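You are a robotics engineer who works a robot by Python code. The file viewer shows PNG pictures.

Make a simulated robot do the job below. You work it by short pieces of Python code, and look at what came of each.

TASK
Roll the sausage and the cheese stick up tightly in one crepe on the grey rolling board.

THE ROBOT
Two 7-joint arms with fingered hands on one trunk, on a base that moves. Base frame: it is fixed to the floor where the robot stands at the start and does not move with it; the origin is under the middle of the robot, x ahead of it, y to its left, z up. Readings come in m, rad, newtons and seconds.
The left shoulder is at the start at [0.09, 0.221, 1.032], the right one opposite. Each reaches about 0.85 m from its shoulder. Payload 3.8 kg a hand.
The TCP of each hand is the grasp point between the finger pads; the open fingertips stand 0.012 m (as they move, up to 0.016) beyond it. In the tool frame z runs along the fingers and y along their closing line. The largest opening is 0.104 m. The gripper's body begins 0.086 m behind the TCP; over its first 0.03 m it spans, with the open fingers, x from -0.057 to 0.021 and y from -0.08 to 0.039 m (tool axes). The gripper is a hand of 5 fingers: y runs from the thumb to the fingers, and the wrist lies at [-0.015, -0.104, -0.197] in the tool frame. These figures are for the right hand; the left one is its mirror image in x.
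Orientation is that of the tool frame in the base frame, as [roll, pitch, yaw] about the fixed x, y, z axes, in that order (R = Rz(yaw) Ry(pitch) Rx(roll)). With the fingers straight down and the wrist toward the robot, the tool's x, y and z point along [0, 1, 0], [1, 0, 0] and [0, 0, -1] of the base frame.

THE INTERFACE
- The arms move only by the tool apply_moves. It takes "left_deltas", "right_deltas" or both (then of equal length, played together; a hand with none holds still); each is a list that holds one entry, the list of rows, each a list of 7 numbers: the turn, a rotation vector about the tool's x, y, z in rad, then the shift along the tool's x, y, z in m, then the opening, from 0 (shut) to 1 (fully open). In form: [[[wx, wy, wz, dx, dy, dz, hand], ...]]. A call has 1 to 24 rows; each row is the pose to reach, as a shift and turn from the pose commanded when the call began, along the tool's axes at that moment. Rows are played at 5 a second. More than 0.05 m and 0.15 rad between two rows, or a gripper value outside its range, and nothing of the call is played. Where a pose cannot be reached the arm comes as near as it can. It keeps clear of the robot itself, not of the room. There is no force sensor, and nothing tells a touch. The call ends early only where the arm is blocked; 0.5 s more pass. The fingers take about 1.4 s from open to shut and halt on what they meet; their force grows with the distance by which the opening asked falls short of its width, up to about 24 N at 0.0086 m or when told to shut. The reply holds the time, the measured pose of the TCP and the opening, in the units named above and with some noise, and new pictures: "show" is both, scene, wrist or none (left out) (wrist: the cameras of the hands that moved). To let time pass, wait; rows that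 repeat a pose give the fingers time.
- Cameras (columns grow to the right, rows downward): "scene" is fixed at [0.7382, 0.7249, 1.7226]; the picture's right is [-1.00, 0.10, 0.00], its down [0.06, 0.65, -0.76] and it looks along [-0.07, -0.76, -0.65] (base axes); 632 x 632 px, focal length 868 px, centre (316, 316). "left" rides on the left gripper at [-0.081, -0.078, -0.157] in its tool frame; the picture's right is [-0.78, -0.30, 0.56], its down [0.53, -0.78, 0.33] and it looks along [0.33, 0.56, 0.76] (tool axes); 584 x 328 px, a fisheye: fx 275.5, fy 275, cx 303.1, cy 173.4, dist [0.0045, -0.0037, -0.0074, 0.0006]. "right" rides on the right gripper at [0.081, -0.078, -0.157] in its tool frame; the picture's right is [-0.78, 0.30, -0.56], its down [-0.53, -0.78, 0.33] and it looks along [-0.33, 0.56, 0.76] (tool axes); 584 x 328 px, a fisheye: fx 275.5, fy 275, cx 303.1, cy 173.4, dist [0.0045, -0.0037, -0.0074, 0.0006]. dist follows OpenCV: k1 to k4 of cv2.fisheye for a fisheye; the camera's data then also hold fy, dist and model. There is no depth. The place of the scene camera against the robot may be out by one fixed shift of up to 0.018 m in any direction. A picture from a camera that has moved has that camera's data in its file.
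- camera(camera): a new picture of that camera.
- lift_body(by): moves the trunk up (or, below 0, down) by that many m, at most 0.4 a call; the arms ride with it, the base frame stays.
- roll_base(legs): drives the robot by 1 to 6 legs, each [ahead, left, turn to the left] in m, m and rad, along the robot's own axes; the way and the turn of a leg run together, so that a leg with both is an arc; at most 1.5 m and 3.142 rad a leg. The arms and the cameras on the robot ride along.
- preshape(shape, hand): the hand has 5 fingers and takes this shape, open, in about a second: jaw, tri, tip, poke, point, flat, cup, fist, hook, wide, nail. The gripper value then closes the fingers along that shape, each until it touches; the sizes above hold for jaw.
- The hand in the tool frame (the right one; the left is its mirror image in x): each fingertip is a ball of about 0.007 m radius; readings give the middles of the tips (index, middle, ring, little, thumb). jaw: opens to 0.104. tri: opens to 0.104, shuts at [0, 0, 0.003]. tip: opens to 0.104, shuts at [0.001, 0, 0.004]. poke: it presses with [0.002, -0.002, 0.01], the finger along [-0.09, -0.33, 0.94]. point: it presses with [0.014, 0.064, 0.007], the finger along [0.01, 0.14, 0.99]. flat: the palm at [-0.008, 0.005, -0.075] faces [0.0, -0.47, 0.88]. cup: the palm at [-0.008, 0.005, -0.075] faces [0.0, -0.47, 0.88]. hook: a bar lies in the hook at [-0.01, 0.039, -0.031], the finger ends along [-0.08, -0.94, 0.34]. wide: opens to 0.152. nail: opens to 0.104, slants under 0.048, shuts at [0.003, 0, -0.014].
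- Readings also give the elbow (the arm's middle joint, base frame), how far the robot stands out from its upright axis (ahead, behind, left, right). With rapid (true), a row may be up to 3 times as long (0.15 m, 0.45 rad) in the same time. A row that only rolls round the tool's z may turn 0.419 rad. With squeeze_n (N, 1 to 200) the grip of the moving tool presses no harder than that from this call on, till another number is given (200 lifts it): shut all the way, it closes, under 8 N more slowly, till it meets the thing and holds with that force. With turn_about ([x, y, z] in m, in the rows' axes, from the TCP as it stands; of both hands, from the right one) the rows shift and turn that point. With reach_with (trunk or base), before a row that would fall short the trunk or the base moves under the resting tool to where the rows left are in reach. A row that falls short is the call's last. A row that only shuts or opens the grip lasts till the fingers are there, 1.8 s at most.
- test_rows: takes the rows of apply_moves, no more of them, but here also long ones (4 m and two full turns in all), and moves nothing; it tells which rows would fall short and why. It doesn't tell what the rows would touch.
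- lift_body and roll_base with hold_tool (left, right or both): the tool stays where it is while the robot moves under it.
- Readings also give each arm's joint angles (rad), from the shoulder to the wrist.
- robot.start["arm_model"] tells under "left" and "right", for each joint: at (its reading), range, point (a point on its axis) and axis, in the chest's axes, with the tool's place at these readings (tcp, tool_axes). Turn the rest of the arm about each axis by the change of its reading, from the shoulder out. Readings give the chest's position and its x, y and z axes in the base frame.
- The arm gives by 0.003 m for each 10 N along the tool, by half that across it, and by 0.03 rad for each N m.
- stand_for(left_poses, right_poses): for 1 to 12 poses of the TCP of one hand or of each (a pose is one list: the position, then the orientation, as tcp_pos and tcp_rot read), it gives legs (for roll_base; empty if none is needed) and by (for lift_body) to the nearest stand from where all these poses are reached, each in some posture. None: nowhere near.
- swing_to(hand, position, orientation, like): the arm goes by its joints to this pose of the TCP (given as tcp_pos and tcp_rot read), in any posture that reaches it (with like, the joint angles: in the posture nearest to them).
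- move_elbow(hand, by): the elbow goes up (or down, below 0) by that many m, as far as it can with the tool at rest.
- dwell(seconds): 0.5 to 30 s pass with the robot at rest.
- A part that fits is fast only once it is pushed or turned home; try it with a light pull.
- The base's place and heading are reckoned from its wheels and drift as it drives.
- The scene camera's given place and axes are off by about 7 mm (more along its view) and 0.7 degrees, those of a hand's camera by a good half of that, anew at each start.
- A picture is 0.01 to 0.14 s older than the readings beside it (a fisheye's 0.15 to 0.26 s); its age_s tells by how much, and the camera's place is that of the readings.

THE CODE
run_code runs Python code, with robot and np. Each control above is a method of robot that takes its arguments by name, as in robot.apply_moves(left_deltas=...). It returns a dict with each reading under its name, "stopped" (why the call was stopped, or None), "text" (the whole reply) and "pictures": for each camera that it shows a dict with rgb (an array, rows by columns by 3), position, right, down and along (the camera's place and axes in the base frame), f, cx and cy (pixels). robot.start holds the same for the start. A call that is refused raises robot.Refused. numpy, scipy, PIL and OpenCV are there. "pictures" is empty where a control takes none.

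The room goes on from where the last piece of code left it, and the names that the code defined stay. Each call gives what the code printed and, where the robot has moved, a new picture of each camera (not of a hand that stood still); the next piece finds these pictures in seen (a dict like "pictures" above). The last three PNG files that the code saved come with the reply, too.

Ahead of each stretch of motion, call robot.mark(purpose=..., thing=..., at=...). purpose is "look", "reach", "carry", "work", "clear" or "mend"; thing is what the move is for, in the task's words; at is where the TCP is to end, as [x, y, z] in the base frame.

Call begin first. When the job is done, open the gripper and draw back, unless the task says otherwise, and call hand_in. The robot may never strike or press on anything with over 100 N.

Request:
begin()

```text
The code runs in /workdir/runs/start0.
t: 0.0
left_tcp_pos: [0.498, -0.0065, 1.0861]
left_tcp_rot: [3.141, 0.0, 1.571]
left_finger_gap: 0.1037
left_shape: jaw
left_fingertips: [[-0.0063, 0.0582, 0.0027], [0.0108, 0.0593, 0.003], [0.0272, 0.0606, -0.0003], [0.0427, 0.0567, -0.0185], [-0.0001, -0.0592, 0.0014]]
left_joint angles: [2.056, 0.298, -1.021, 1.735, 1.175, -2.011, 1.225]
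left_elbow: [0.3677, 0.2833, 1.1056]
right_tcp_pos: [0.3585, -0.4736, 1.0877]
right_tcp_rot: [-3.141, -0.001, 1.571]
right_finger_gap: 0.1037
right_shape: jaw
right_fingertips: [[0.0056, 0.058, 0.003], [-0.011, 0.0591, 0.0041], [-0.0276, 0.0588, -0.0002], [-0.0429, 0.0568, -0.0186], [-0.0006, -0.06, 0.0025]]
right_joint angles: [0.204, 1.356, 1.15, 1.927, 1.559, -2.011, 0.176]
right_elbow: [0.1005, -0.5144, 0.9959]
trunk travel left (down, up): [-0.125, 0.331]
robot x, y, heading: [0.0033, 0.0008, -0.002]
stands out: [0.573, 0.316, 0.353, 0.57]
chest position: [0.0534, -0.0013, 1.0425]
chest axes: [[0.9593, 0.0, -0.2825], [0.0, 1.0, 0.0001], [0.2825, -0.0001, 0.9593]]
at 0 s; pictures: scene, right, left
```

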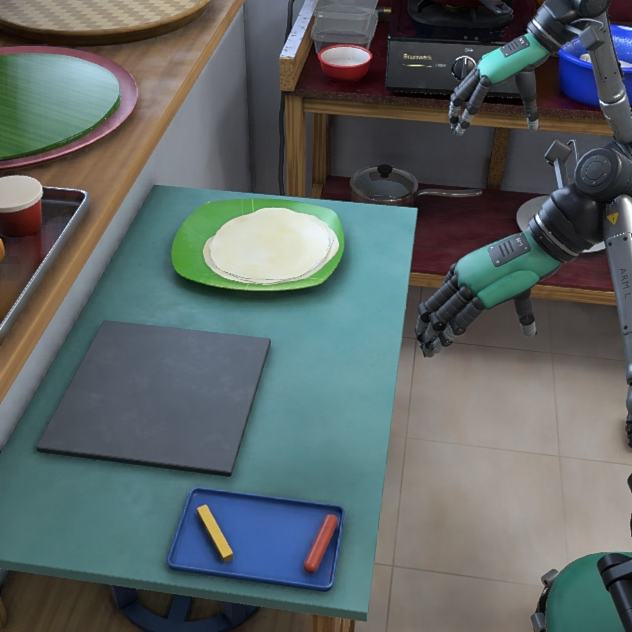

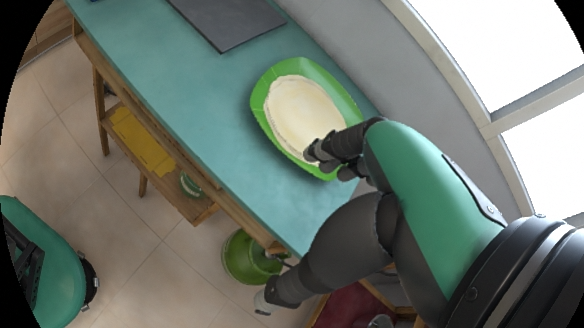

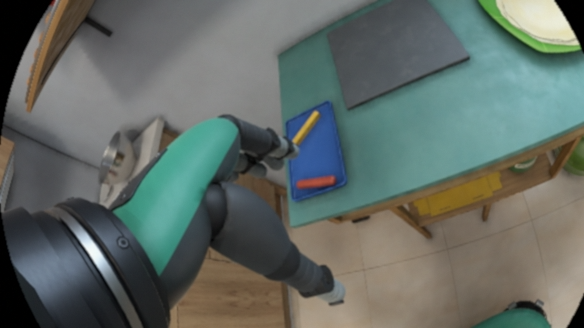

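```python
import numpy as np, cv2, json
from PIL import Image
s=robot.start
print(s.keys())
for k,v in s.items():
    if k not in ('pictures','text'): print(k,v)
for k,p in s['pictures'].items():
    print(k,{a:(b if a!='rgb' else b.shape) for a,b in p.items()})
im=s['pictures']['scene']['rgb']
Image.fromarray(im[180:310,150:370]).resize((1320,780),Image.BICUBIC).save('a.png')
Image.fromarray(im[470:610,150:370]).resize((1320,840),Image.BICUBIC).save('b.png')
im=s['pictures']['right']['rgb']
Image.fromarray(im[40:200,220:400]).resize((1080,960),Image.BICUBIC).save('c.png')
```

```text
dict_keys(['stopped', 'text', 't', 'left_tcp_pos', 'left_tcp_rot', 'left_finger_gap', 'left_shape', 'left_fingertips', 'left_joint angles', 'left_elbow', 'right_tcp_pos', 'right_tcp_rot', 'right_finger_gap', 'right_shape', 'right_fingertips', 'right_joint angles', 'right_elbow', 'trunk travel left (down, up)', 'robot x, y, heading', 'stands out', 'chest position', 'chest axes', 'pictures', 'arm_model'])
stopped None
t 0.0
left_tcp_pos [0.498, -0.0065, 1.0861]
left_tcp_rot [3.141, 0.0, 1.571]
left_finger_gap 0.1037
left_shape jaw
left_fingertips [[-0.0063, 0.0582, 0.0027], [0.0108, 0.0593, 0.003], [0.0272, 0.0606, -0.0003], [0.0427, 0.0567, -0.0185], [-0.0001, -0.0592, 0.0014]]
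left_joint angles [2.056, 0.298, -1.021, 1.735, 1.175, -2.011, 1.225]
left_elbow [0.3677, 0.2833, 1.1056]
right_tcp_pos [0.3585, -0.4736, 1.0877]
right_tcp_rot [-3.141, -0.001, 1.571]
right_finger_gap 0.1037
right_shape jaw
right_fingertips [[0.0056, 0.058, 0.003], [-0.011, 0.0591, 0.0041], [-0.0276, 0.0588, -0.0002], [-0.0429, 0.0568, -0.0186], [-0.0006, -0.06, 0.0025]]
right_joint angles [0.204, 1.356, 1.15, 1.927, 1.559, -2.011, 0.176]
right_elbow [0.1005, -0.5144, 0.9959]
trunk travel left (down, up) [-0.125, 0.331]
robot x, y, heading [0.0033, 0.0008, -0.002]
stands out [0.573, 0.316, 0.353, 0.57]
chest position [0.0534, -0.0013, 1.0425]
chest axes [[0.9593, 0.0, -0.2825], [0.0, 1.0, 0.0001], [0.2825, -0.0001, 0.9593]]
arm_model {'left': {'at': [2.05547, 0.29915, -1.02067, 1.73451, 1.17548, -2.0101, 1.22592], 'range': [[-1.15192, 2.96706], [-0.40143, 2.56563], [-2.56563, 2.56563], [0.03491, 2.51327], [-2.86234, 2.86234], [-2.00713, 2.00713], [-3.00197, 3.00197]], 'point': [[0.0396, 0.1522, 0.0002], [0.0397, 0.2212, 0.0002], [0.1137, 0.247, 0.0392], [0.2859, 0.2832, 0.1474], [0.2938, 0.1985, 0.2156], [0.2584, 0.0085, 0.327], [0.3025, 0.0085, 0.2942]], 'axis': [[0.0, -1.0, 0.0001], [-0.4662, 0.0001, 0.8847], [-0.8454, -0.2948, -0.4454], [0.5337, -0.4996, -0.6823], [0.1589, 0.8517, -0.4994], [-0.561, -0.3383, -0.7555], [-0.8029, 0.0, 0.5962]], 'slides': [False, False, False, False, False, False, False], 'tcp': [0.4143, -0.0065, 0.1672], 'tool_axes': [[-0.0001, 1.0, -0.0001], [0.9593, 0.0002, 0.2824], [0.2824, -0.0001, -0.9593]]}, 'right': {'at': [0.2042, 1.3563, 1.15035, 1.92737, 1.55858, -2.0101, 0.17663], 'range': [[-1.15192, 2.96706], [-0.40143, 2.56563], [-2.56563, 2.56563], [0.03491, 2.51327], [-2.86234, 2.86234], [-2.00713, 2.00713], [-3.00197, 3.00197]], 'point':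 [[0.0396, -0.152, 0.0002], [0.0396, -0.221, 0.0002], [0.0434, -0.3066, -0.018], [0.0587, -0.5121, -0.0323], [0.0821, -0.5245, 0.0735], [0.1244, -0.489, 0.2895], [0.1686, -0.489, 0.2567]], 'axis': [[0.0, -1.0, 0.0001], [-0.9792, 0.0, -0.203], [0.0432, -0.9771, -0.2083], [-0.9749, -0.0868, 0.2052], [0.1898, 0.1591, 0.9689], [0.1048, -0.9844, 0.1411], [0.8029, 0.0, -0.5962]], 'slides': [False, False, False, False, False, False, False], 'tcp': [0.2803, -0.474, 0.1298], 'tool_axes': [[-0.0001, 1.0, -0.0001], [0.9593, 0.0001, 0.2824], [0.2824, 0.0, -0.9593]]}}
scene {'position': array([0.7382, 0.7249, 1.7226]), 'right': array([-0.9951,  0.0986,  0.    ]), 'down': array([ 0.0641,  0.6463, -0.7604]), 'along': array([-0.075 , -0.7567, -0.6494]), 'f': 868.2, 'cx': 316.0, 'cy': 316.0, 'age_s': 0.078, 'rgb': (632, 632, 3)}
right {'position': array([ 0.279 , -0.3937,  1.2437]), 'right': array([ 0.2981, -0.7747,  0.5577]), 'down': array([-0.7758, -0.537 , -0.3312]), 'along': array([ 0.5561, -0.334 , -0.761 ]), 'f': 275.5, 'cx': 303.1, 'cy': 173.4, 'fy': 275.0, 'dist': array([ 0.0045, -0.0037, -0.0074,  0.0006]), 'model': 'fisheye', 'age_s': 0.217, 'rgb': (328, 584, 3)}
left {'position': array([ 0.4188, -0.0879,  1.2425]), 'right': array([-0.2967, -0.7753, -0.5576]), 'down': array([-0.7775,  0.5352, -0.3305]), 'along': array([ 0.5546,  0.3355, -0.7615]), 'f': 275.5, 'cx': 303.1, 'cy': 173.4, 'fy': 275.0, 'dist': array([ 0.0045, -0.0037, -0.0074,  0.0006]), 'model': 'fisheye', 'age_s': 0.179, 'rgb': (328, 584, 3)}
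at 0 s; pictures: a.png, b.png, c.png
```

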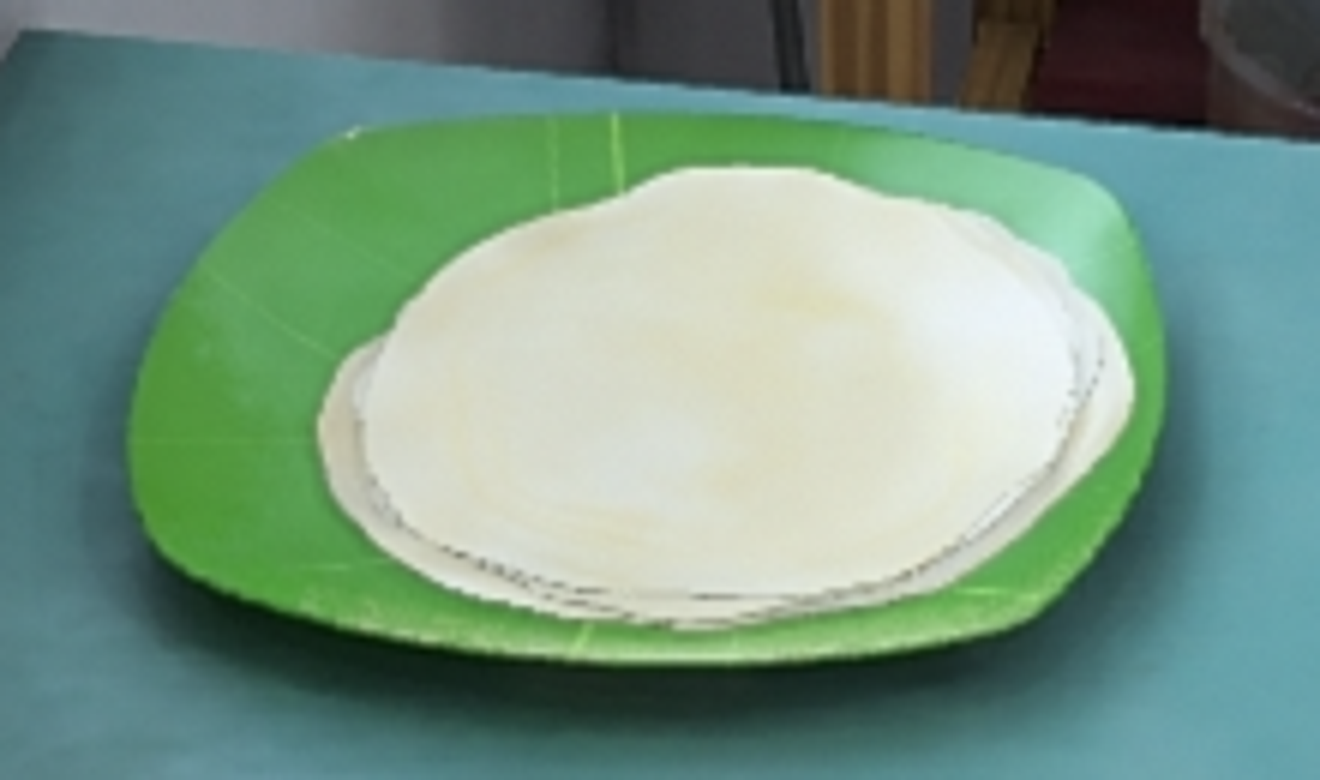

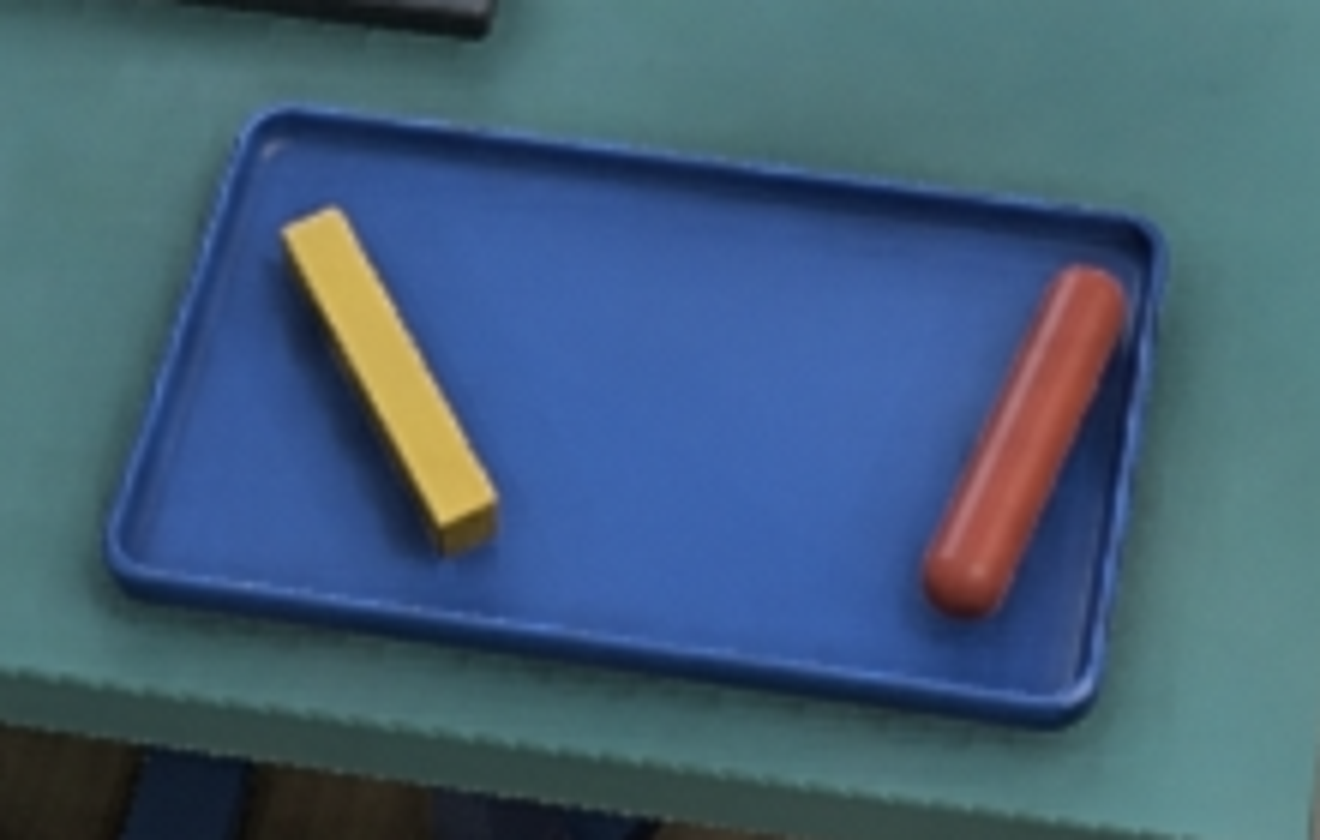

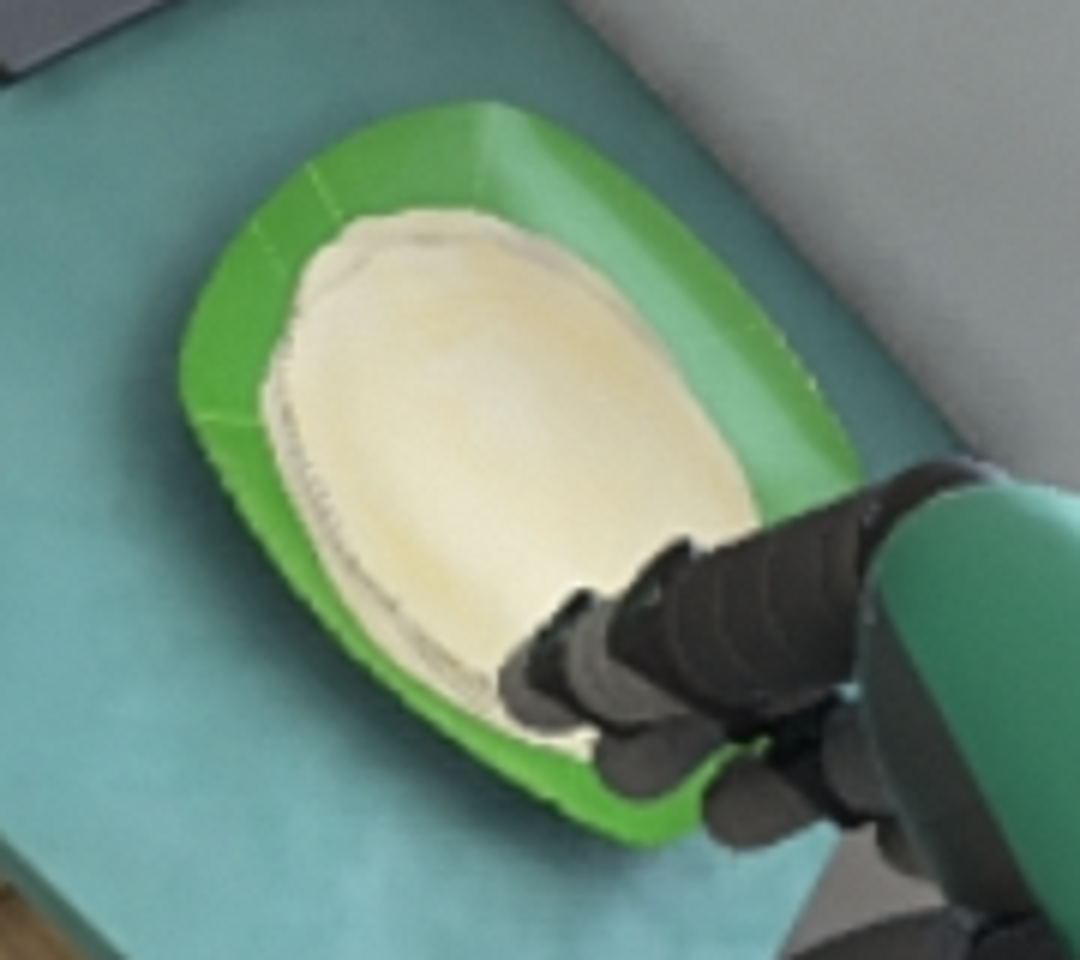

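```python
from scipy.spatial.transform import Rotation as Rot
from scipy.optimize import least_squares
def ray(p,u,v):
    if p.get('model')=='fisheye':
        K=np.array([[p['f'],0,p['cx']],[0,p['fy'],p['cy']],[0,0,1.]])
        xd=(u-p['cx'])/p['f']; yd=(v-p['cy'])/p['fy']; rd=np.hypot(xd,yd); k=p['dist']; th=rd
        for _ in range(20):
            f=th*(1+k[0]*th**2+k[1]*th**4+k[2]*th**6+k[3]*th**8)-rd
            df=1+3*k[0]*th**2+5*k[1]*th**4+7*k[2]*th**6+9*k[3]*th**8
            th-=f/df
        c=np.array([np.sin(th)*xd/max(rd,1e-9),np.sin(th)*yd/max(rd,1e-9),np.cos(th)])
    else:
        c=np.array([(u-p['cx'])/p['f'],(v-p['cy'])/p['f'],1.])
    d=c[0]*np.array(p['right'])+c[1]*np.array(p['down'])+c[2]*np.array(p['along'])
    return np.array(p['position'],float),d/np.linalg.norm(d)
def proj(p,X):
    d=np.array(X,float)-p['position']; x=d@p['right'];y=d@p['down'];z=d@p['along']
    if p.get('model')=='fisheye':
        r=np.hypot(x,y); th=np.arctan2(r,z); k=p['dist']
        rd=th*(1+k[0]*th**2+k[1]*th**4+k[2]*th**6+k[3]*th**8)
        return np.array([p['cx']+p['f']*rd*x/max(r,1e-9),p['cy']+p['fy']*rd*y/max(r,1e-9)])
    return np.array([p['cx']+p['f']*x/z,p['cy']+p['f']*y/z])
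def onz(p,u,v,z):
    o,d=ray(p,u,v); return o+d*(z-o[2])/d[2]
def tri(obs):
    A=np.zeros((3,3));b=np.zeros(3)
    for p,u,v in obs:
        o,d=ray(p,u,v);M=np.eye(3)-np.outer(d,d);A+=M;b+=M@o
    X=np.linalg.solve(A,b)
    return X,[np.round(proj(p,X)-[u,v],1) for p,u,v in obs]
def crop(p,x0,y0,x1,y1,name,k=None,grid=10):
    im=p['rgb'] if isinstance(p,dict) else p
    x0=max(0,int(x0));y0=max(0,int(y0));x1=min(im.shape[1],int(x1));y1=min(im.shape[0],int(y1))
    if k is None: k=max(1,int(min(1300/(x1-x0),1000/(y1-y0))))
    a=cv2.resize(np.ascontiguousarray(im[y0:y1,x0:x1]),None,fx=k,fy=k,interpolation=cv2.INTER_CUBIC)
    if grid:
        for x in range((x0//grid+1)*grid,x1,grid):
            X=int((x-x0+.5)*k); cv2.line(a,(X,0),(X,8),(255,0,0),1)
            if x%(2*grid)==0: cv2.putText(a,str(x),(X-12,22),0,0.45,(255,0,0),1)
        for y in range((y0//grid+1)*grid,y1,grid):
            Y=int((y-y0+.5)*k); cv2.line(a,(0,Y),(8,Y),(255,0,0),1)
            if y%(2*grid)==0: cv2.putText(a,str(y),(10,Y+4),0,0.45,(255,0,0),1)
    Image.fromarray(a).save(name); print(name,'origin',x0,y0,'k',k)
P0=s['pictures']
crop(P0['left'],265,0,485,235,'a.png',4)
crop(P0['right'],60,0,400,280,'b.png',3)
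crop(P0['scene'],20,300,380,620,'c.png',3)
```

```text
a.png origin 265 0 k 4
b.png origin 60 0 k 3
c.png origin 20 300 k 3
at 0 s; pictures: a.png, b.png, c.png
```

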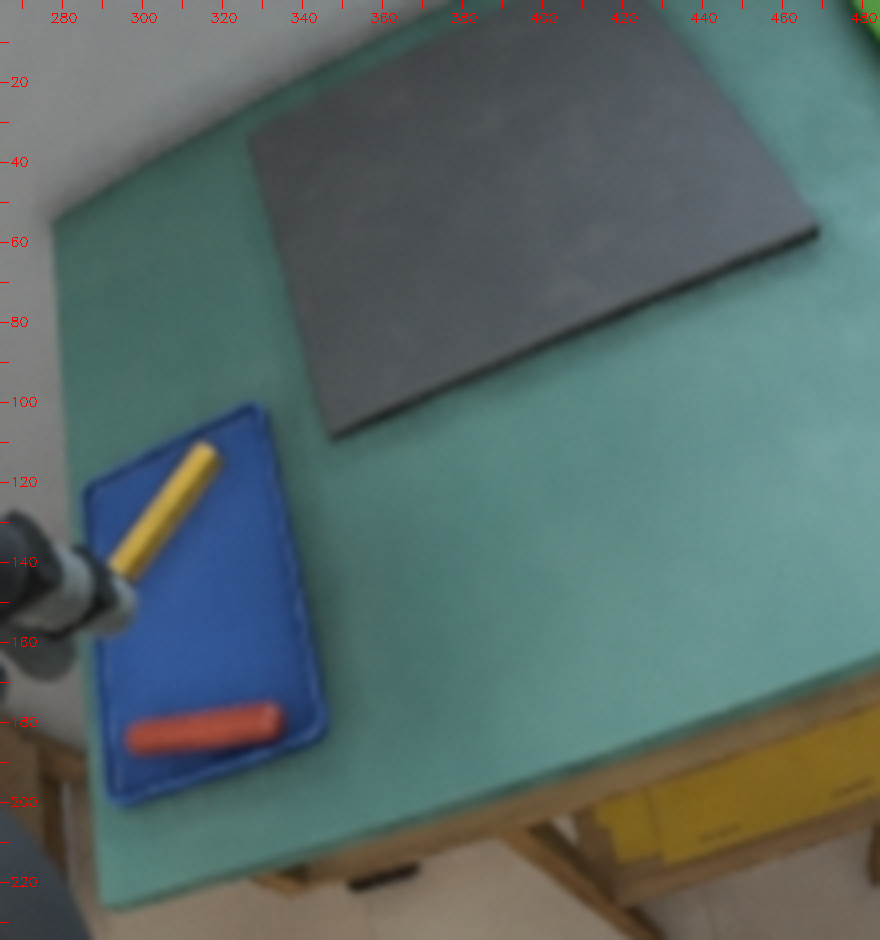

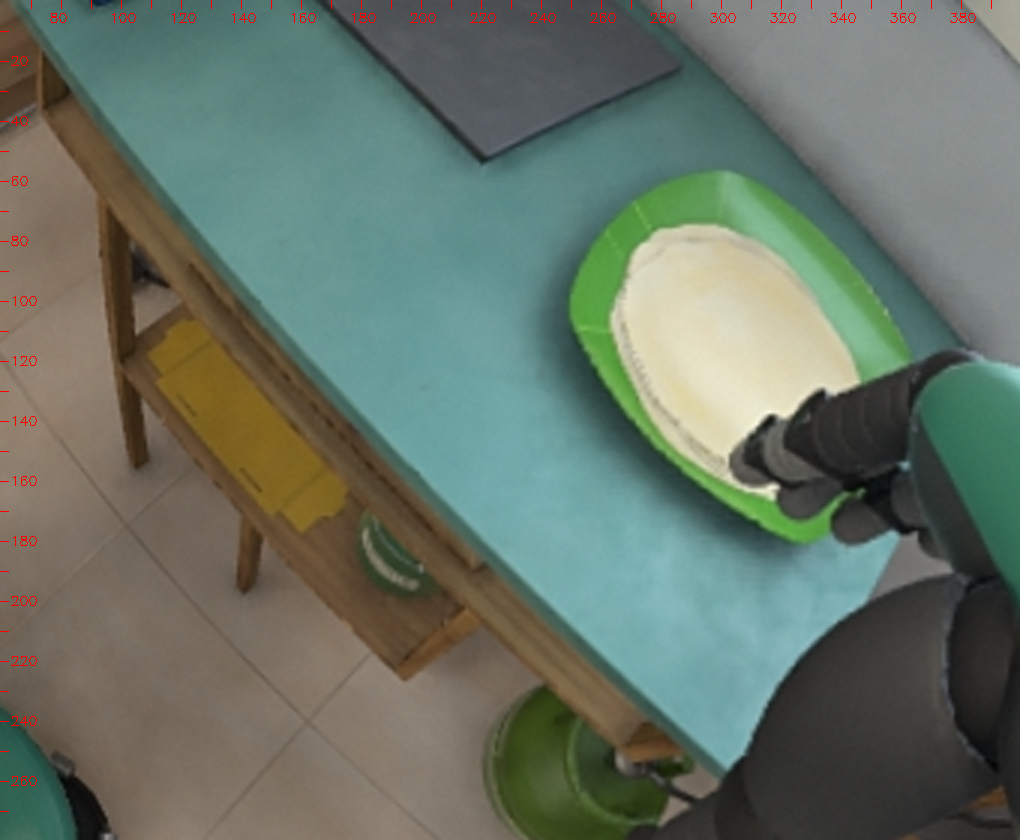

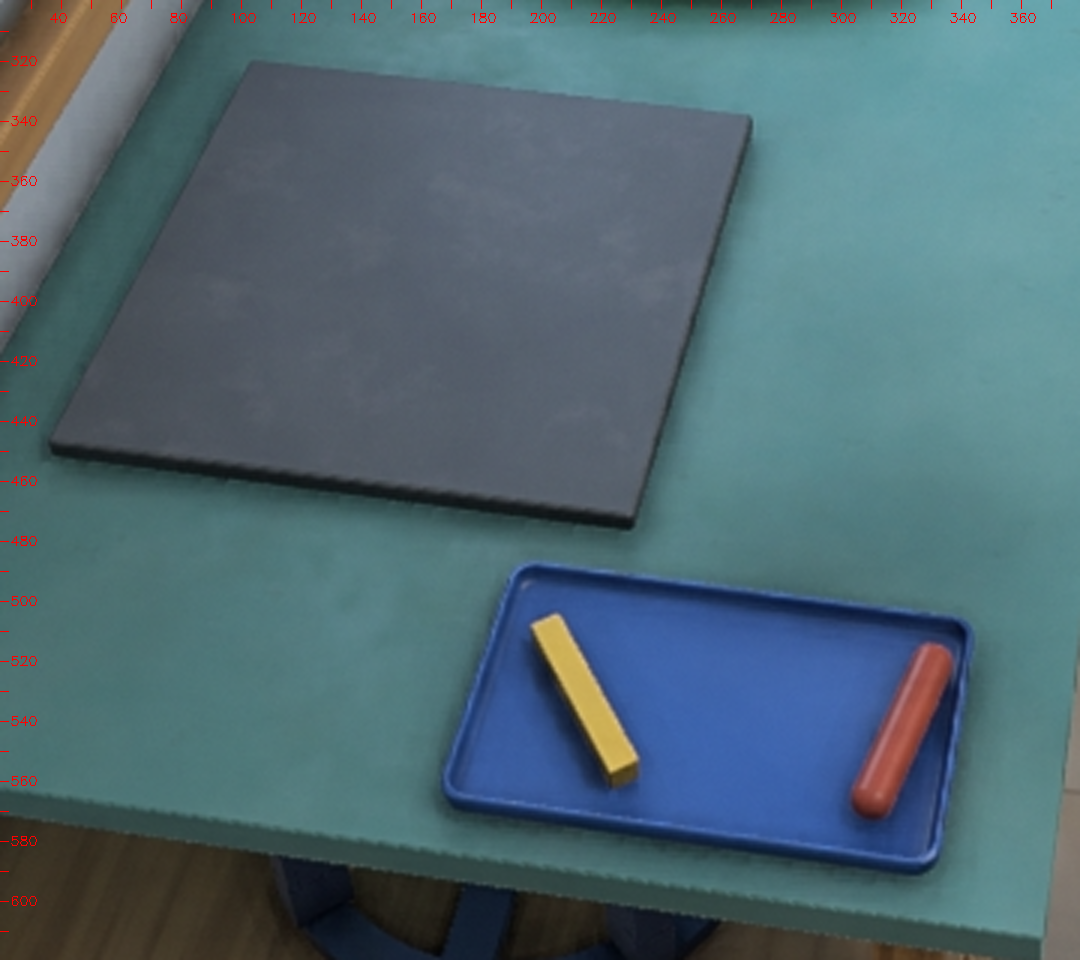

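```python
S,L,R_=P0['scene'],P0['left'],P0['right']
def c2(x0,y0,k,X,Y): return (x0+X/k-.5,y0+Y/k-.5)
sc=lambda X,Y:(S,)+c2(20,300,3,X,Y)
lc=lambda X,Y:(L,)+c2(265,0,4,X,Y)
rc=lambda X,Y:(R_,)+c2(60,0,3,X,Y)
print('near right',tri([sc(752,116),lc(818,224),rc(484,154)]), tri([lc(818,224),rc(484,154)]))
print('far right',tri([sc(252,61),rc(682,66)]))
print('near left',tri([sc(635,518),lc(332,431)]))
print('far left',tri([sc(50,441),lc(247,138)]))
print('table near left',tri([sc(1042,937),lc(102,905)]))
print('saus r',tri([sc(935,662),lc(268,722)]))
print('saus l',tri([sc(872,800),lc(140,737)]))
print('cheese r',tri([sc(545,620),lc(208,450)]))
print('table far right',tri([(S,153.5,185),rc(968,345)]))
```

```text
near right (array([ 0.71784393, -0.2930484 ,  0.82842198]), [array([-5.6, -8.9]), array([-1.1,  5.7]), array([-2.2,  1.4])]) (array([ 0.71651005, -0.29720083,  0.83938128]), [array([0.3, 1.1]), array([ 0.8, -0.6])])
far right (array([ 0.97587408, -0.35563194,  0.82682515]), [array([-3.1, -5.1]), array([-3.1,  1.1])])
near left (array([ 0.78680263, -0.03881299,  0.81723396]), [array([-7.5, -8.3]), array([0. , 7.3])])
far left (array([ 1.04648954, -0.10388277,  0.82104718]), [array([-3.7, -6.7]), array([0.1, 3.8])])
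table near left (array([0.63680031, 0.17956643, 0.802402  ]), [array([-10.6,  -5.2]), array([-0.1,  6.7])])
saus r (array([0.66438847, 0.05571704, 0.81796155]), [array([-9.3, -6.2]), array([-0. ,  7.5])])
saus l (array([0.69737802, 0.11994287, 0.81826408]), [array([-9.9, -6.6]), array([-0. ,  7.1])])
cheese r (array([0.82464531, 0.02077664, 0.82375798]), [array([-6.7, -7.2]), array([0.1, 5.8])])
table far right (array([ 0.9096257 , -0.73479703,  0.836341  ]), [array([-1.3, -3.6]), array([-2.3,  0.6])])
at 0 s; pictures: none, as the robot has not moved
```

```python
import time
def avg(cam,n=6):
    ps=[robot.camera(camera=cam)['pictures'][cam] for _ in range(n)]
    p=dict(ps[-1]); p['rgb']=np.clip(np.mean([q['rgb'].astype(float) for q in ps],0)+.5,0,255).astype(np.uint8)
    for k in ('position','right','down','along'): p[k]=np.mean([q[k] for q in ps],0)
    return p
A0={c:avg(c) for c in ('scene','left','right')}
crop(A0['left'],0,0,292,200,'a.png',4)
crop(A0['scene'],400,60,632,380,'b.png',4)
im=A0['scene']['rgb'][195:295,195:350].astype(float)
im=np.clip((im-150)*2.6,0,255).astype(np.uint8)
crop(im,0,0,155,100,'c.png',8)
print(robot.camera(camera='scene')['text'][:300])
```

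```text
a.png origin 0 0 k 4
b.png origin 400 60 k 4
c.png origin 0 0 k 8
taken
at 0 s; pictures: a.png, b.png, c.png
```

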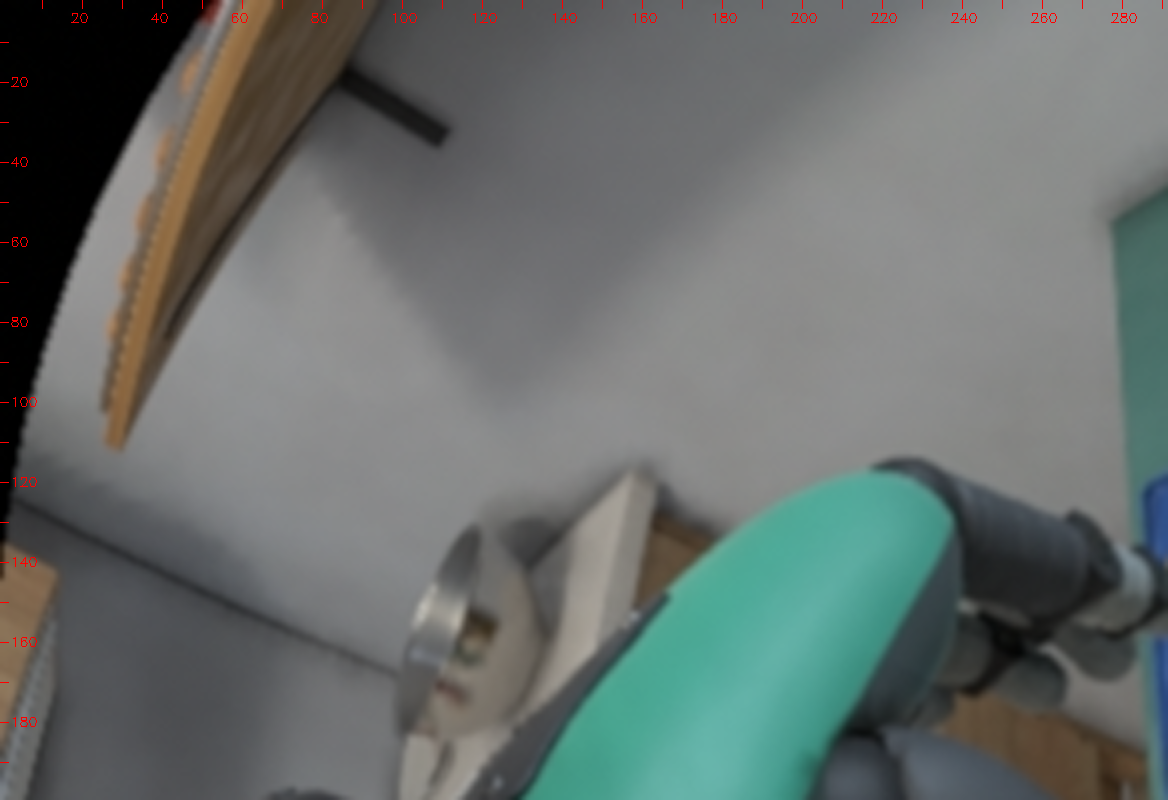

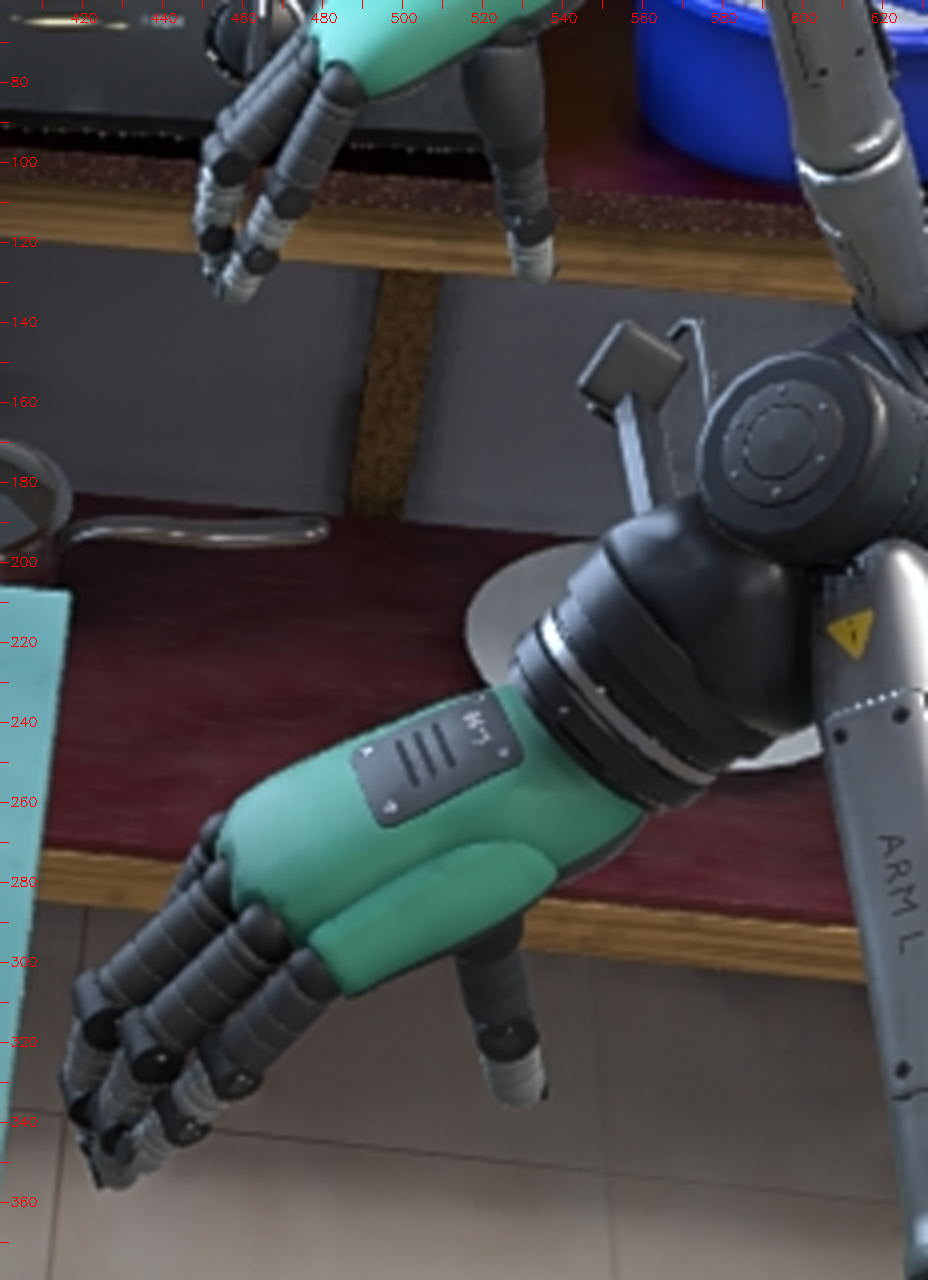

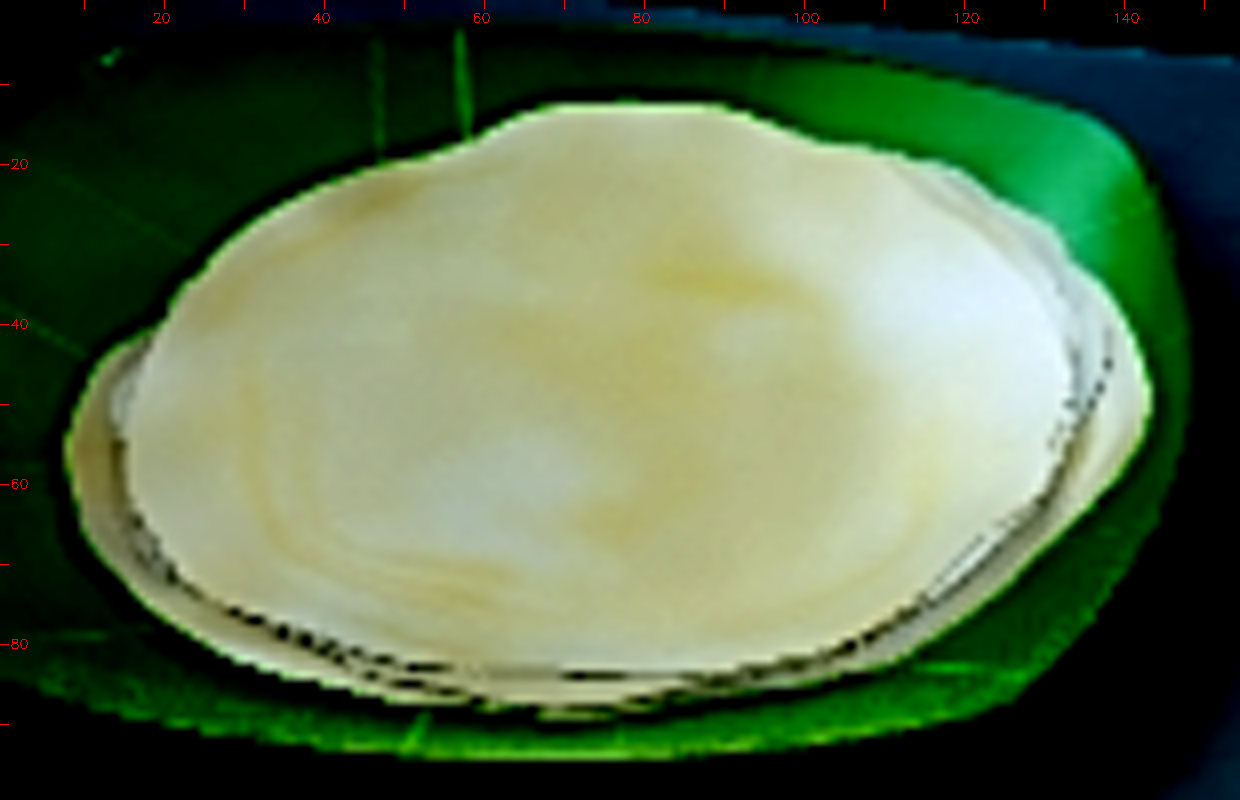

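```python
def Rm(rpy): return Rot.from_euler('xyz',rpy).as_matrix()
def tips(r,h):
    return np.array(r[h+'_tcp_pos'])+np.array(r[h+'_fingertips'])@Rm(r[h+'_tcp_rot']).T
def corr(p,c):
    # c: shift (3) and turn (3) in the camera's own axes
    M=np.array([p['right'],p['down'],p['along']]).T
    M2=M@Rot.from_rotvec(c[3:6]).as_matrix()
    q=dict(p); q['position']=np.array(p['position'])+M@c[:3]; q['right'],q['down'],q['along']=M2.T
    return q
for h in ('left','right'):
    print(h,[np.round(proj(S,t),1) for t in tips(s,h)], [np.round(proj(P0[h],t),1) for t in tips(s,h)])
def draw(p,pts,x0,y0,x1,y1,name,k=4,col=(255,0,255),lines=None):
    im=p['rgb'];x0=max(0,int(x0));y0=max(0,int(y0));x1=min(im.shape[1],int(x1));y1=min(im.shape[0],int(y1))
    a=cv2.resize(np.ascontiguousarray(im[y0:y1,x0:x1]),None,fx=k,fy=k,interpolation=cv2.INTER_CUBIC)
    f=lambda X:tuple(int(round(v)) for v in (proj(p,X)-[x0,y0]+.5)*k)
    for X in pts: cv2.circle(a,f(X),3,col,-1)
    for ln in (lines or []):
        for A,B in zip(ln[:-1],ln[1:]): cv2.line(a,f(A),f(B),(255,255,0),1)
    Image.fromarray(a).save(name); print(name,'origin',x0,y0,'k',k)
draw(A0['left'],tips(s,'left'),220,110,380,328,'a.png',4)
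draw(A0['right'],tips(s,'right'),220,110,380,328,'b.png',4)
draw(A0['scene'],np.r_[tips(s,'right'),tips(s,'left')],400,90,580,380,'c.png',4)
```

```text
left [array([411.3, 313.9]), array([413.1, 324. ]), array([414.9, 331.5]), array([422.4, 328.1]), array([514., 310.])] [array([290.4, 156.1]), array([274.7, 166.6]), array([257.8, 174.6]), array([230.8, 181.1]), array([333.7, 301.7])]
right [array([447.1, 117.6]), array([444.1, 113.2]), array([442.3, 105.8]), array([442.6,  90.4]), array([520.7, 111.8])] [array([315.3, 156. ]), array([329.9, 166.6]), array([347.4, 175.8]), array([375. , 180.3]), array([270.7, 302.4])]
a.png origin 220 110 k 4
b.png origin 220 110 k 4
c.png origin 400 90 k 4
at 0 s; pictures: a.png, b.png, c.png
```

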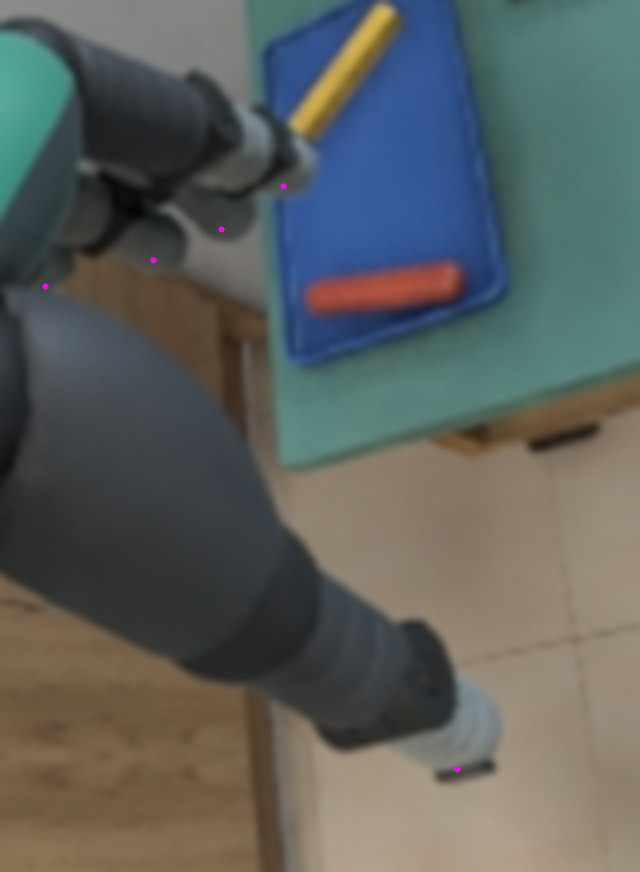

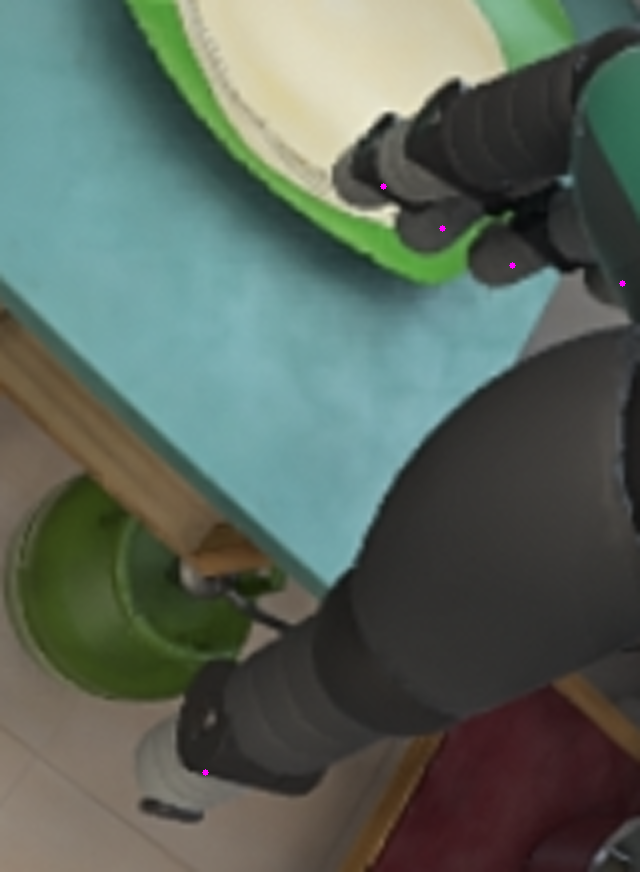

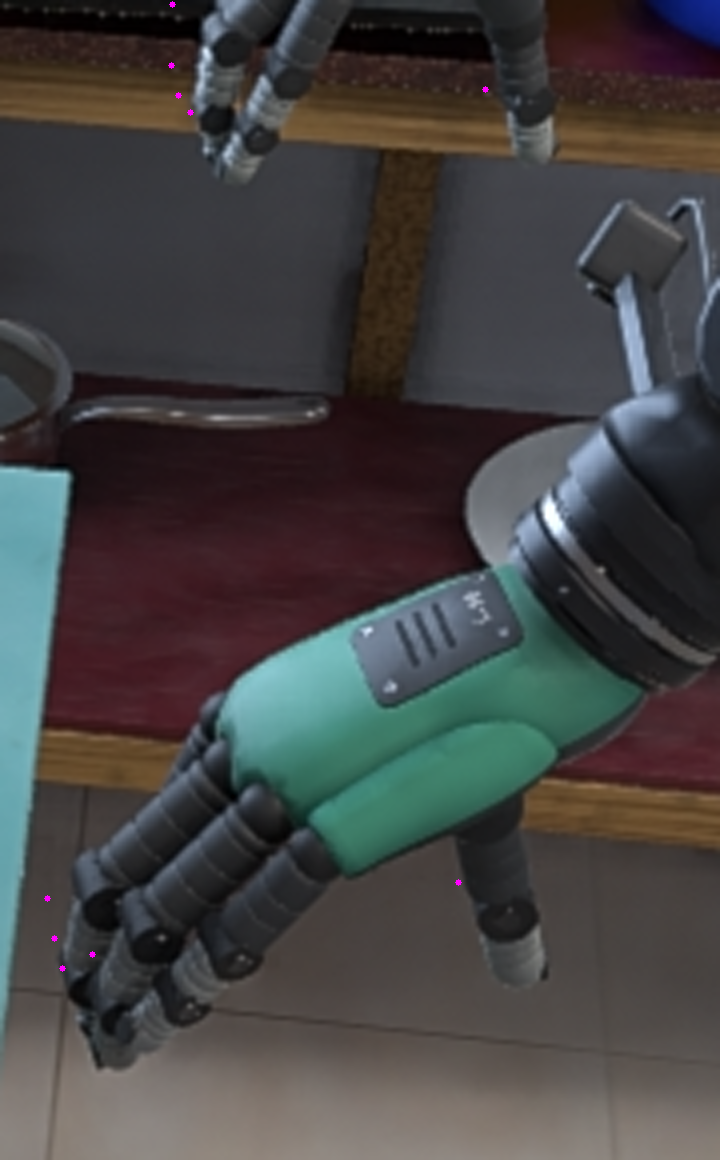

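```python
TL,TR=tips(s,'left'),tips(s,'right')
known=[('scene',S,TL[4],(527.8,330.8),1.2),('scene',S,TL[2],(428.3,351),1.5),('scene',S,TR[4],(532.3,125.8),1.2),('scene',S,TR[0],(458.5,131),1.2),
('left',L,TL[0],(291.5,150.8),2),('left',L,TL[1],(275,161.5),1.5),('left',L,TL[2],(257.8,169.5),1.5),('left',L,TL[4],(335.3,294),2),
('right',R_,TR[0],(310.5,153.5),2),('right',R_,TR[1],(326.3,164.5),1.5),('right',R_,TR[2],(344.5,173.5),1.5),('right',R_,TR[4],(263.5,304),2)]
nm=lambda o:('scene' if o[0] is S else 'left' if o[0] is L else 'right',)+o
shared={'bNR':[sc(752,116),lc(818,224),rc(484,154)],'bFR':[sc(252,61),rc(682,66)],'bNL':[sc(635,518),lc(332,431)],'bFL':[sc(50,441),lc(247,138)],
'tNL':[sc(1042,937),lc(102,905)],'sR':[sc(935,662),lc(268,722)],'sL':[sc(872,800),lc(140,737)],'cR':[sc(545,620),lc(208,450)],'tFR':[(S,153.5,185),rc(968,345)],'tNR':[(S,417,207.5)]}
shared={k:[nm(o) for o in v] for k,v in shared.items()}
keys=list(shared)
X0=[tri([o[1:] for o in shared[k]])[0] if len(shared[k])>1 else onz(S,417,207.5,0.82) for k in keys]
def unpack(x): return {'scene':x[:6],'left':x[6:12],'right':x[12:18]},dict(zip(keys,x[18:].reshape(-1,3)))
def res(x):
    C,X=unpack(x); r=[]
    r+=list(C['scene'][:3]/0.012)+list(C['scene'][3:]/0.008)
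    for h in('left','right'): r+=list(C[h][:3]/0.003)+list(C[h][3:]/0.006)
    for c,p,Xk,uv,sg in known: r+=list((proj(corr(p,C[c]),Xk)-uv)/sg)
    for k in keys:
        for c,p,u,v in shared[k]: r+=list((proj(corr(p,C[c]),X[k])-[u,v])/(0.7))
    for k in('bFR','bNL','bFL'): r.append((X[k][2]-X['bNR'][2])/0.0003)
    for k in('tFR','tNR'): r.append((X[k][2]-X['tNL'][2])/0.0003)
    r.append((X['bNR'][2]-X['tNL'][2]-0.008)/0.002)
    r.append((X['sR'][2]-X['sL'][2])/0.001)
    r+=list((X['bNR']+X['bFL']-X['bFR']-X['bNL'])[:2]/0.001)
    r.append(np.dot(X['bFR']-X['bNR'],X['bNL']-X['bNR'])/0.26/0.001)
    return np.array(r)
sol=least_squares(res,np.r_[np.zeros(18),np.ravel(X0)])
CAL,XP=unpack(sol.x); np.set_printoptions(precision=4,suppress=True,linewidth=160)
print(CAL); 
for k in keys: print(k,XP[k])
print(np.round(sol.fun,1)); cov=np.linalg.inv(sol.jac.T@sol.jac); print(np.sqrt(np.diag(cov))[18:24])
print(np.linalg.norm(XP['bNR']-XP['bFR']),np.linalg.norm(XP['bNR']-XP['bNL']))
d=XP['tNL']-XP['tNR'];print(np.degrees(np.arctan2(-d[0],d[1])),np.linalg.norm(d));d=XP['bNL']-XP['bNR'];print(np.degrees(np.arctan2(-d[0],d[1])))
```

```text
{'scene': array([-0.0141, -0.0265,  0.01  , -0.0056, -0.0001, -0.012 ]), 'left': array([ 0.0003,  0.0036, -0.0035, -0.0044, -0.004 ,  0.0039]), 'right': array([ 0.0036, -0.0009,  0.0025, -0.0121, -0.0014,  0.0033])}
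bNR [ 0.722  -0.3019  0.827 ]
bFR [ 0.9837 -0.3677  0.827 ]
bNL [ 0.7873 -0.0429  0.827 ]
bFL [ 1.0493 -0.1084  0.827 ]
tNL [0.6345 0.1703 0.8216]
sR [0.6634 0.0489 0.8331]
sL [0.6955 0.1123 0.8331]
cR [0.8248 0.0155 0.8346]
tFR [ 0.9262 -0.7631  0.8218]
tNR [ 0.4269 -0.6514  0.8216]
[-1.2 -2.2  0.8 -0.7 -0.  -1.5  0.1  1.2 -1.2 -0.7 -0.7  0.7  1.2 -0.3  0.8 -2.  -0.2  0.5  0.4  0.2  0.1  0.9  1.4 -0.8  1.  -0.9 -0.1 -0.   0.6 -0.1  1.
 -0.1 -0.5 -0.5  0.4 -0.  -0.  -0.2 -0.3 -0.   0.9 -1.  -0.2 -0.1  0.4 -0.4 -0.5  0.2 -0.2 -0.7 -0.4 -1.2 -0.6 -0.3 -0.2  1.2  0.6  0.4  0.2 -1.4 -0.4 -0.8
 -1.2  1.  -0.2 -0.1  0.   0.3 -0.5 -0.3 -0.   0.9  0.4  0.4 -0.  -1.  -0.9  2.1  0.6  2.4  0.  -0.  -0.2  0.  -0.   0.5  0.  -1.3  0.   0.3  0.3  0.2]
[0.0021 0.0021 0.0025 0.0038 0.0026 0.0025]
0.2698134126033478 0.2670633332762872
-14.177949977060397 0.8474969461674237
-14.147334191548236
at 0 s; pictures: none, as the robot has not moved
```

```python
TH=np.radians(-14.17); RT=Rot.from_euler('z',TH).as_matrix()   # table axes: n ahead, t left
toT=lambda X:RT.T@np.array(X,float); frT=lambda X:RT@np.array(X,float)
for k in keys: print(k,toT(XP[k]))
def projN(p,X):
    d=np.array(X,float)-p['position']; x=d@p['right'];y=d@p['down'];z=d@p['along']
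    if p.get('model')=='fisheye':
        r=np.maximum(np.hypot(x,y),1e-9); th=np.arctan2(r,z); k=p['dist']
        rd=th*(1+k[0]*th**2+k[1]*th**4+k[2]*th**6+k[3]*th**8)
        return p['cx']+p['f']*rd*x/r,p['cy']+p['fy']*rd*y/r
    return p['cx']+p['f']*x/z,p['cy']+p['f']*y/z
def top(p,z,n0,n1,t0,t1,name=None,res=0.0005,step=0.02,enh=None):
    # view from above: up = ahead (n), left = t
    ns=np.arange(n1,n0,-res); ts=np.arange(t1,t0,-res)
    N,T=np.meshgrid(ns,ts,indexing='ij'); X=np.stack([N,T,np.full_like(N,z)],-1)@RT.T
    u,v=projN(p,X); a=cv2.remap(np.ascontiguousarray(p['rgb']),u.astype(np.float32),v.astype(np.float32),cv2.INTER_CUBIC)
    if enh: a=np.clip((a.astype(float)-enh[0])*enh[1],0,255).astype(np.uint8)
    if step:
        for n in np.arange(np.ceil(n0/step)*step,n1,step):
            Y=int(round((n1-n)/res)); cv2.line(a,(0,Y),(10,Y),(255,0,0),1); cv2.putText(a,'%.2f'%n,(12,Y+4),0,0.4,(255,0,0),1)
            for t in np.arange(np.ceil(t0/step)*step,t1,step): cv2.circle(a,(int(round((t1-t)/res)),Y),1,(255,0,255),-1)
        for t in np.arange(np.ceil(t0/step)*step,t1,step):
            Xp=int(round((t1-t)/res)); cv2.line(a,(Xp,0),(Xp,10),(255,0,0),1); cv2.putText(a,'%.2f'%t,(Xp-16,22),0,0.38,(255,0,0),1)
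    if name: Image.fromarray(a).save(name)
    return a
Sc=corr(A0['scene'],CAL['scene']);Lc=corr(A0['left'],CAL['left']);Rc=corr(A0['right'],CAL['right'])
top(Sc,0.827,0.54,1.12,-0.56,0.35,'a.png',res=0.0007,step=0.05)
top(Sc,0.835,0.66,0.98,-0.52,-0.17,'b.png',res=0.0004)
top(Rc,0.835,0.66,0.98,-0.52,-0.17,'c.png',res=0.0004)
for p,uv in [(Sc,(243,5)),(Sc,(0,398)),(Sc,(130,190)),(Lc,(29.5,112)),(Lc,(67,0)),(Lc,(45,52))]:
    o,d=ray(p,*uv); o=toT(o);d=toT(d); print(uv,[np.round(o+d*(n-o[0])/d[0],3) for n in (0.75,0.8,0.85)])
```

```text
bNR [ 0.774  -0.1159  0.827 ]
bFR [ 1.0438 -0.1157  0.827 ]
bNL [0.7739 0.1511 0.827 ]
bFL [1.0439 0.1518 0.827 ]
tNL [0.5735 0.3205 0.8216]
sR [0.6313 0.2099 0.8331]
sL [0.6468 0.2791 0.8331]
cR [0.7959 0.217  0.8346]
tFR [ 1.0848 -0.5131  0.8218]
tNR [ 0.5734 -0.527   0.8216]
(243, 5) [array([0.75 , 0.059, 1.418]), array([ 0.8  , -0.147,  1.336]), array([ 0.85 , -0.354,  1.254])]
(0, 398) [array([0.75 , 0.596, 1.43 ]), array([0.8  , 0.527, 1.351]), array([0.85 , 0.459, 1.272])]
(130, 190) [array([0.75 , 0.399, 1.424]), array([0.8  , 0.279, 1.344]), array([0.85 , 0.16 , 1.263])]
(29.5, 112) [array([0.75 , 0.602, 1.335]), array([0.8  , 0.691, 1.349]), array([0.85 , 0.78 , 1.363])]
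(67, 0) [array([0.75 , 0.293, 1.334]), array([0.8  , 0.335, 1.348]), array([0.85 , 0.378, 1.361])]
(45, 52) [array([0.75 , 0.408, 1.336]), array([0.8  , 0.467, 1.35 ]), array([0.85 , 0.527, 1.364])]
at 0 s; pictures: a.png, b.png, c.png
```

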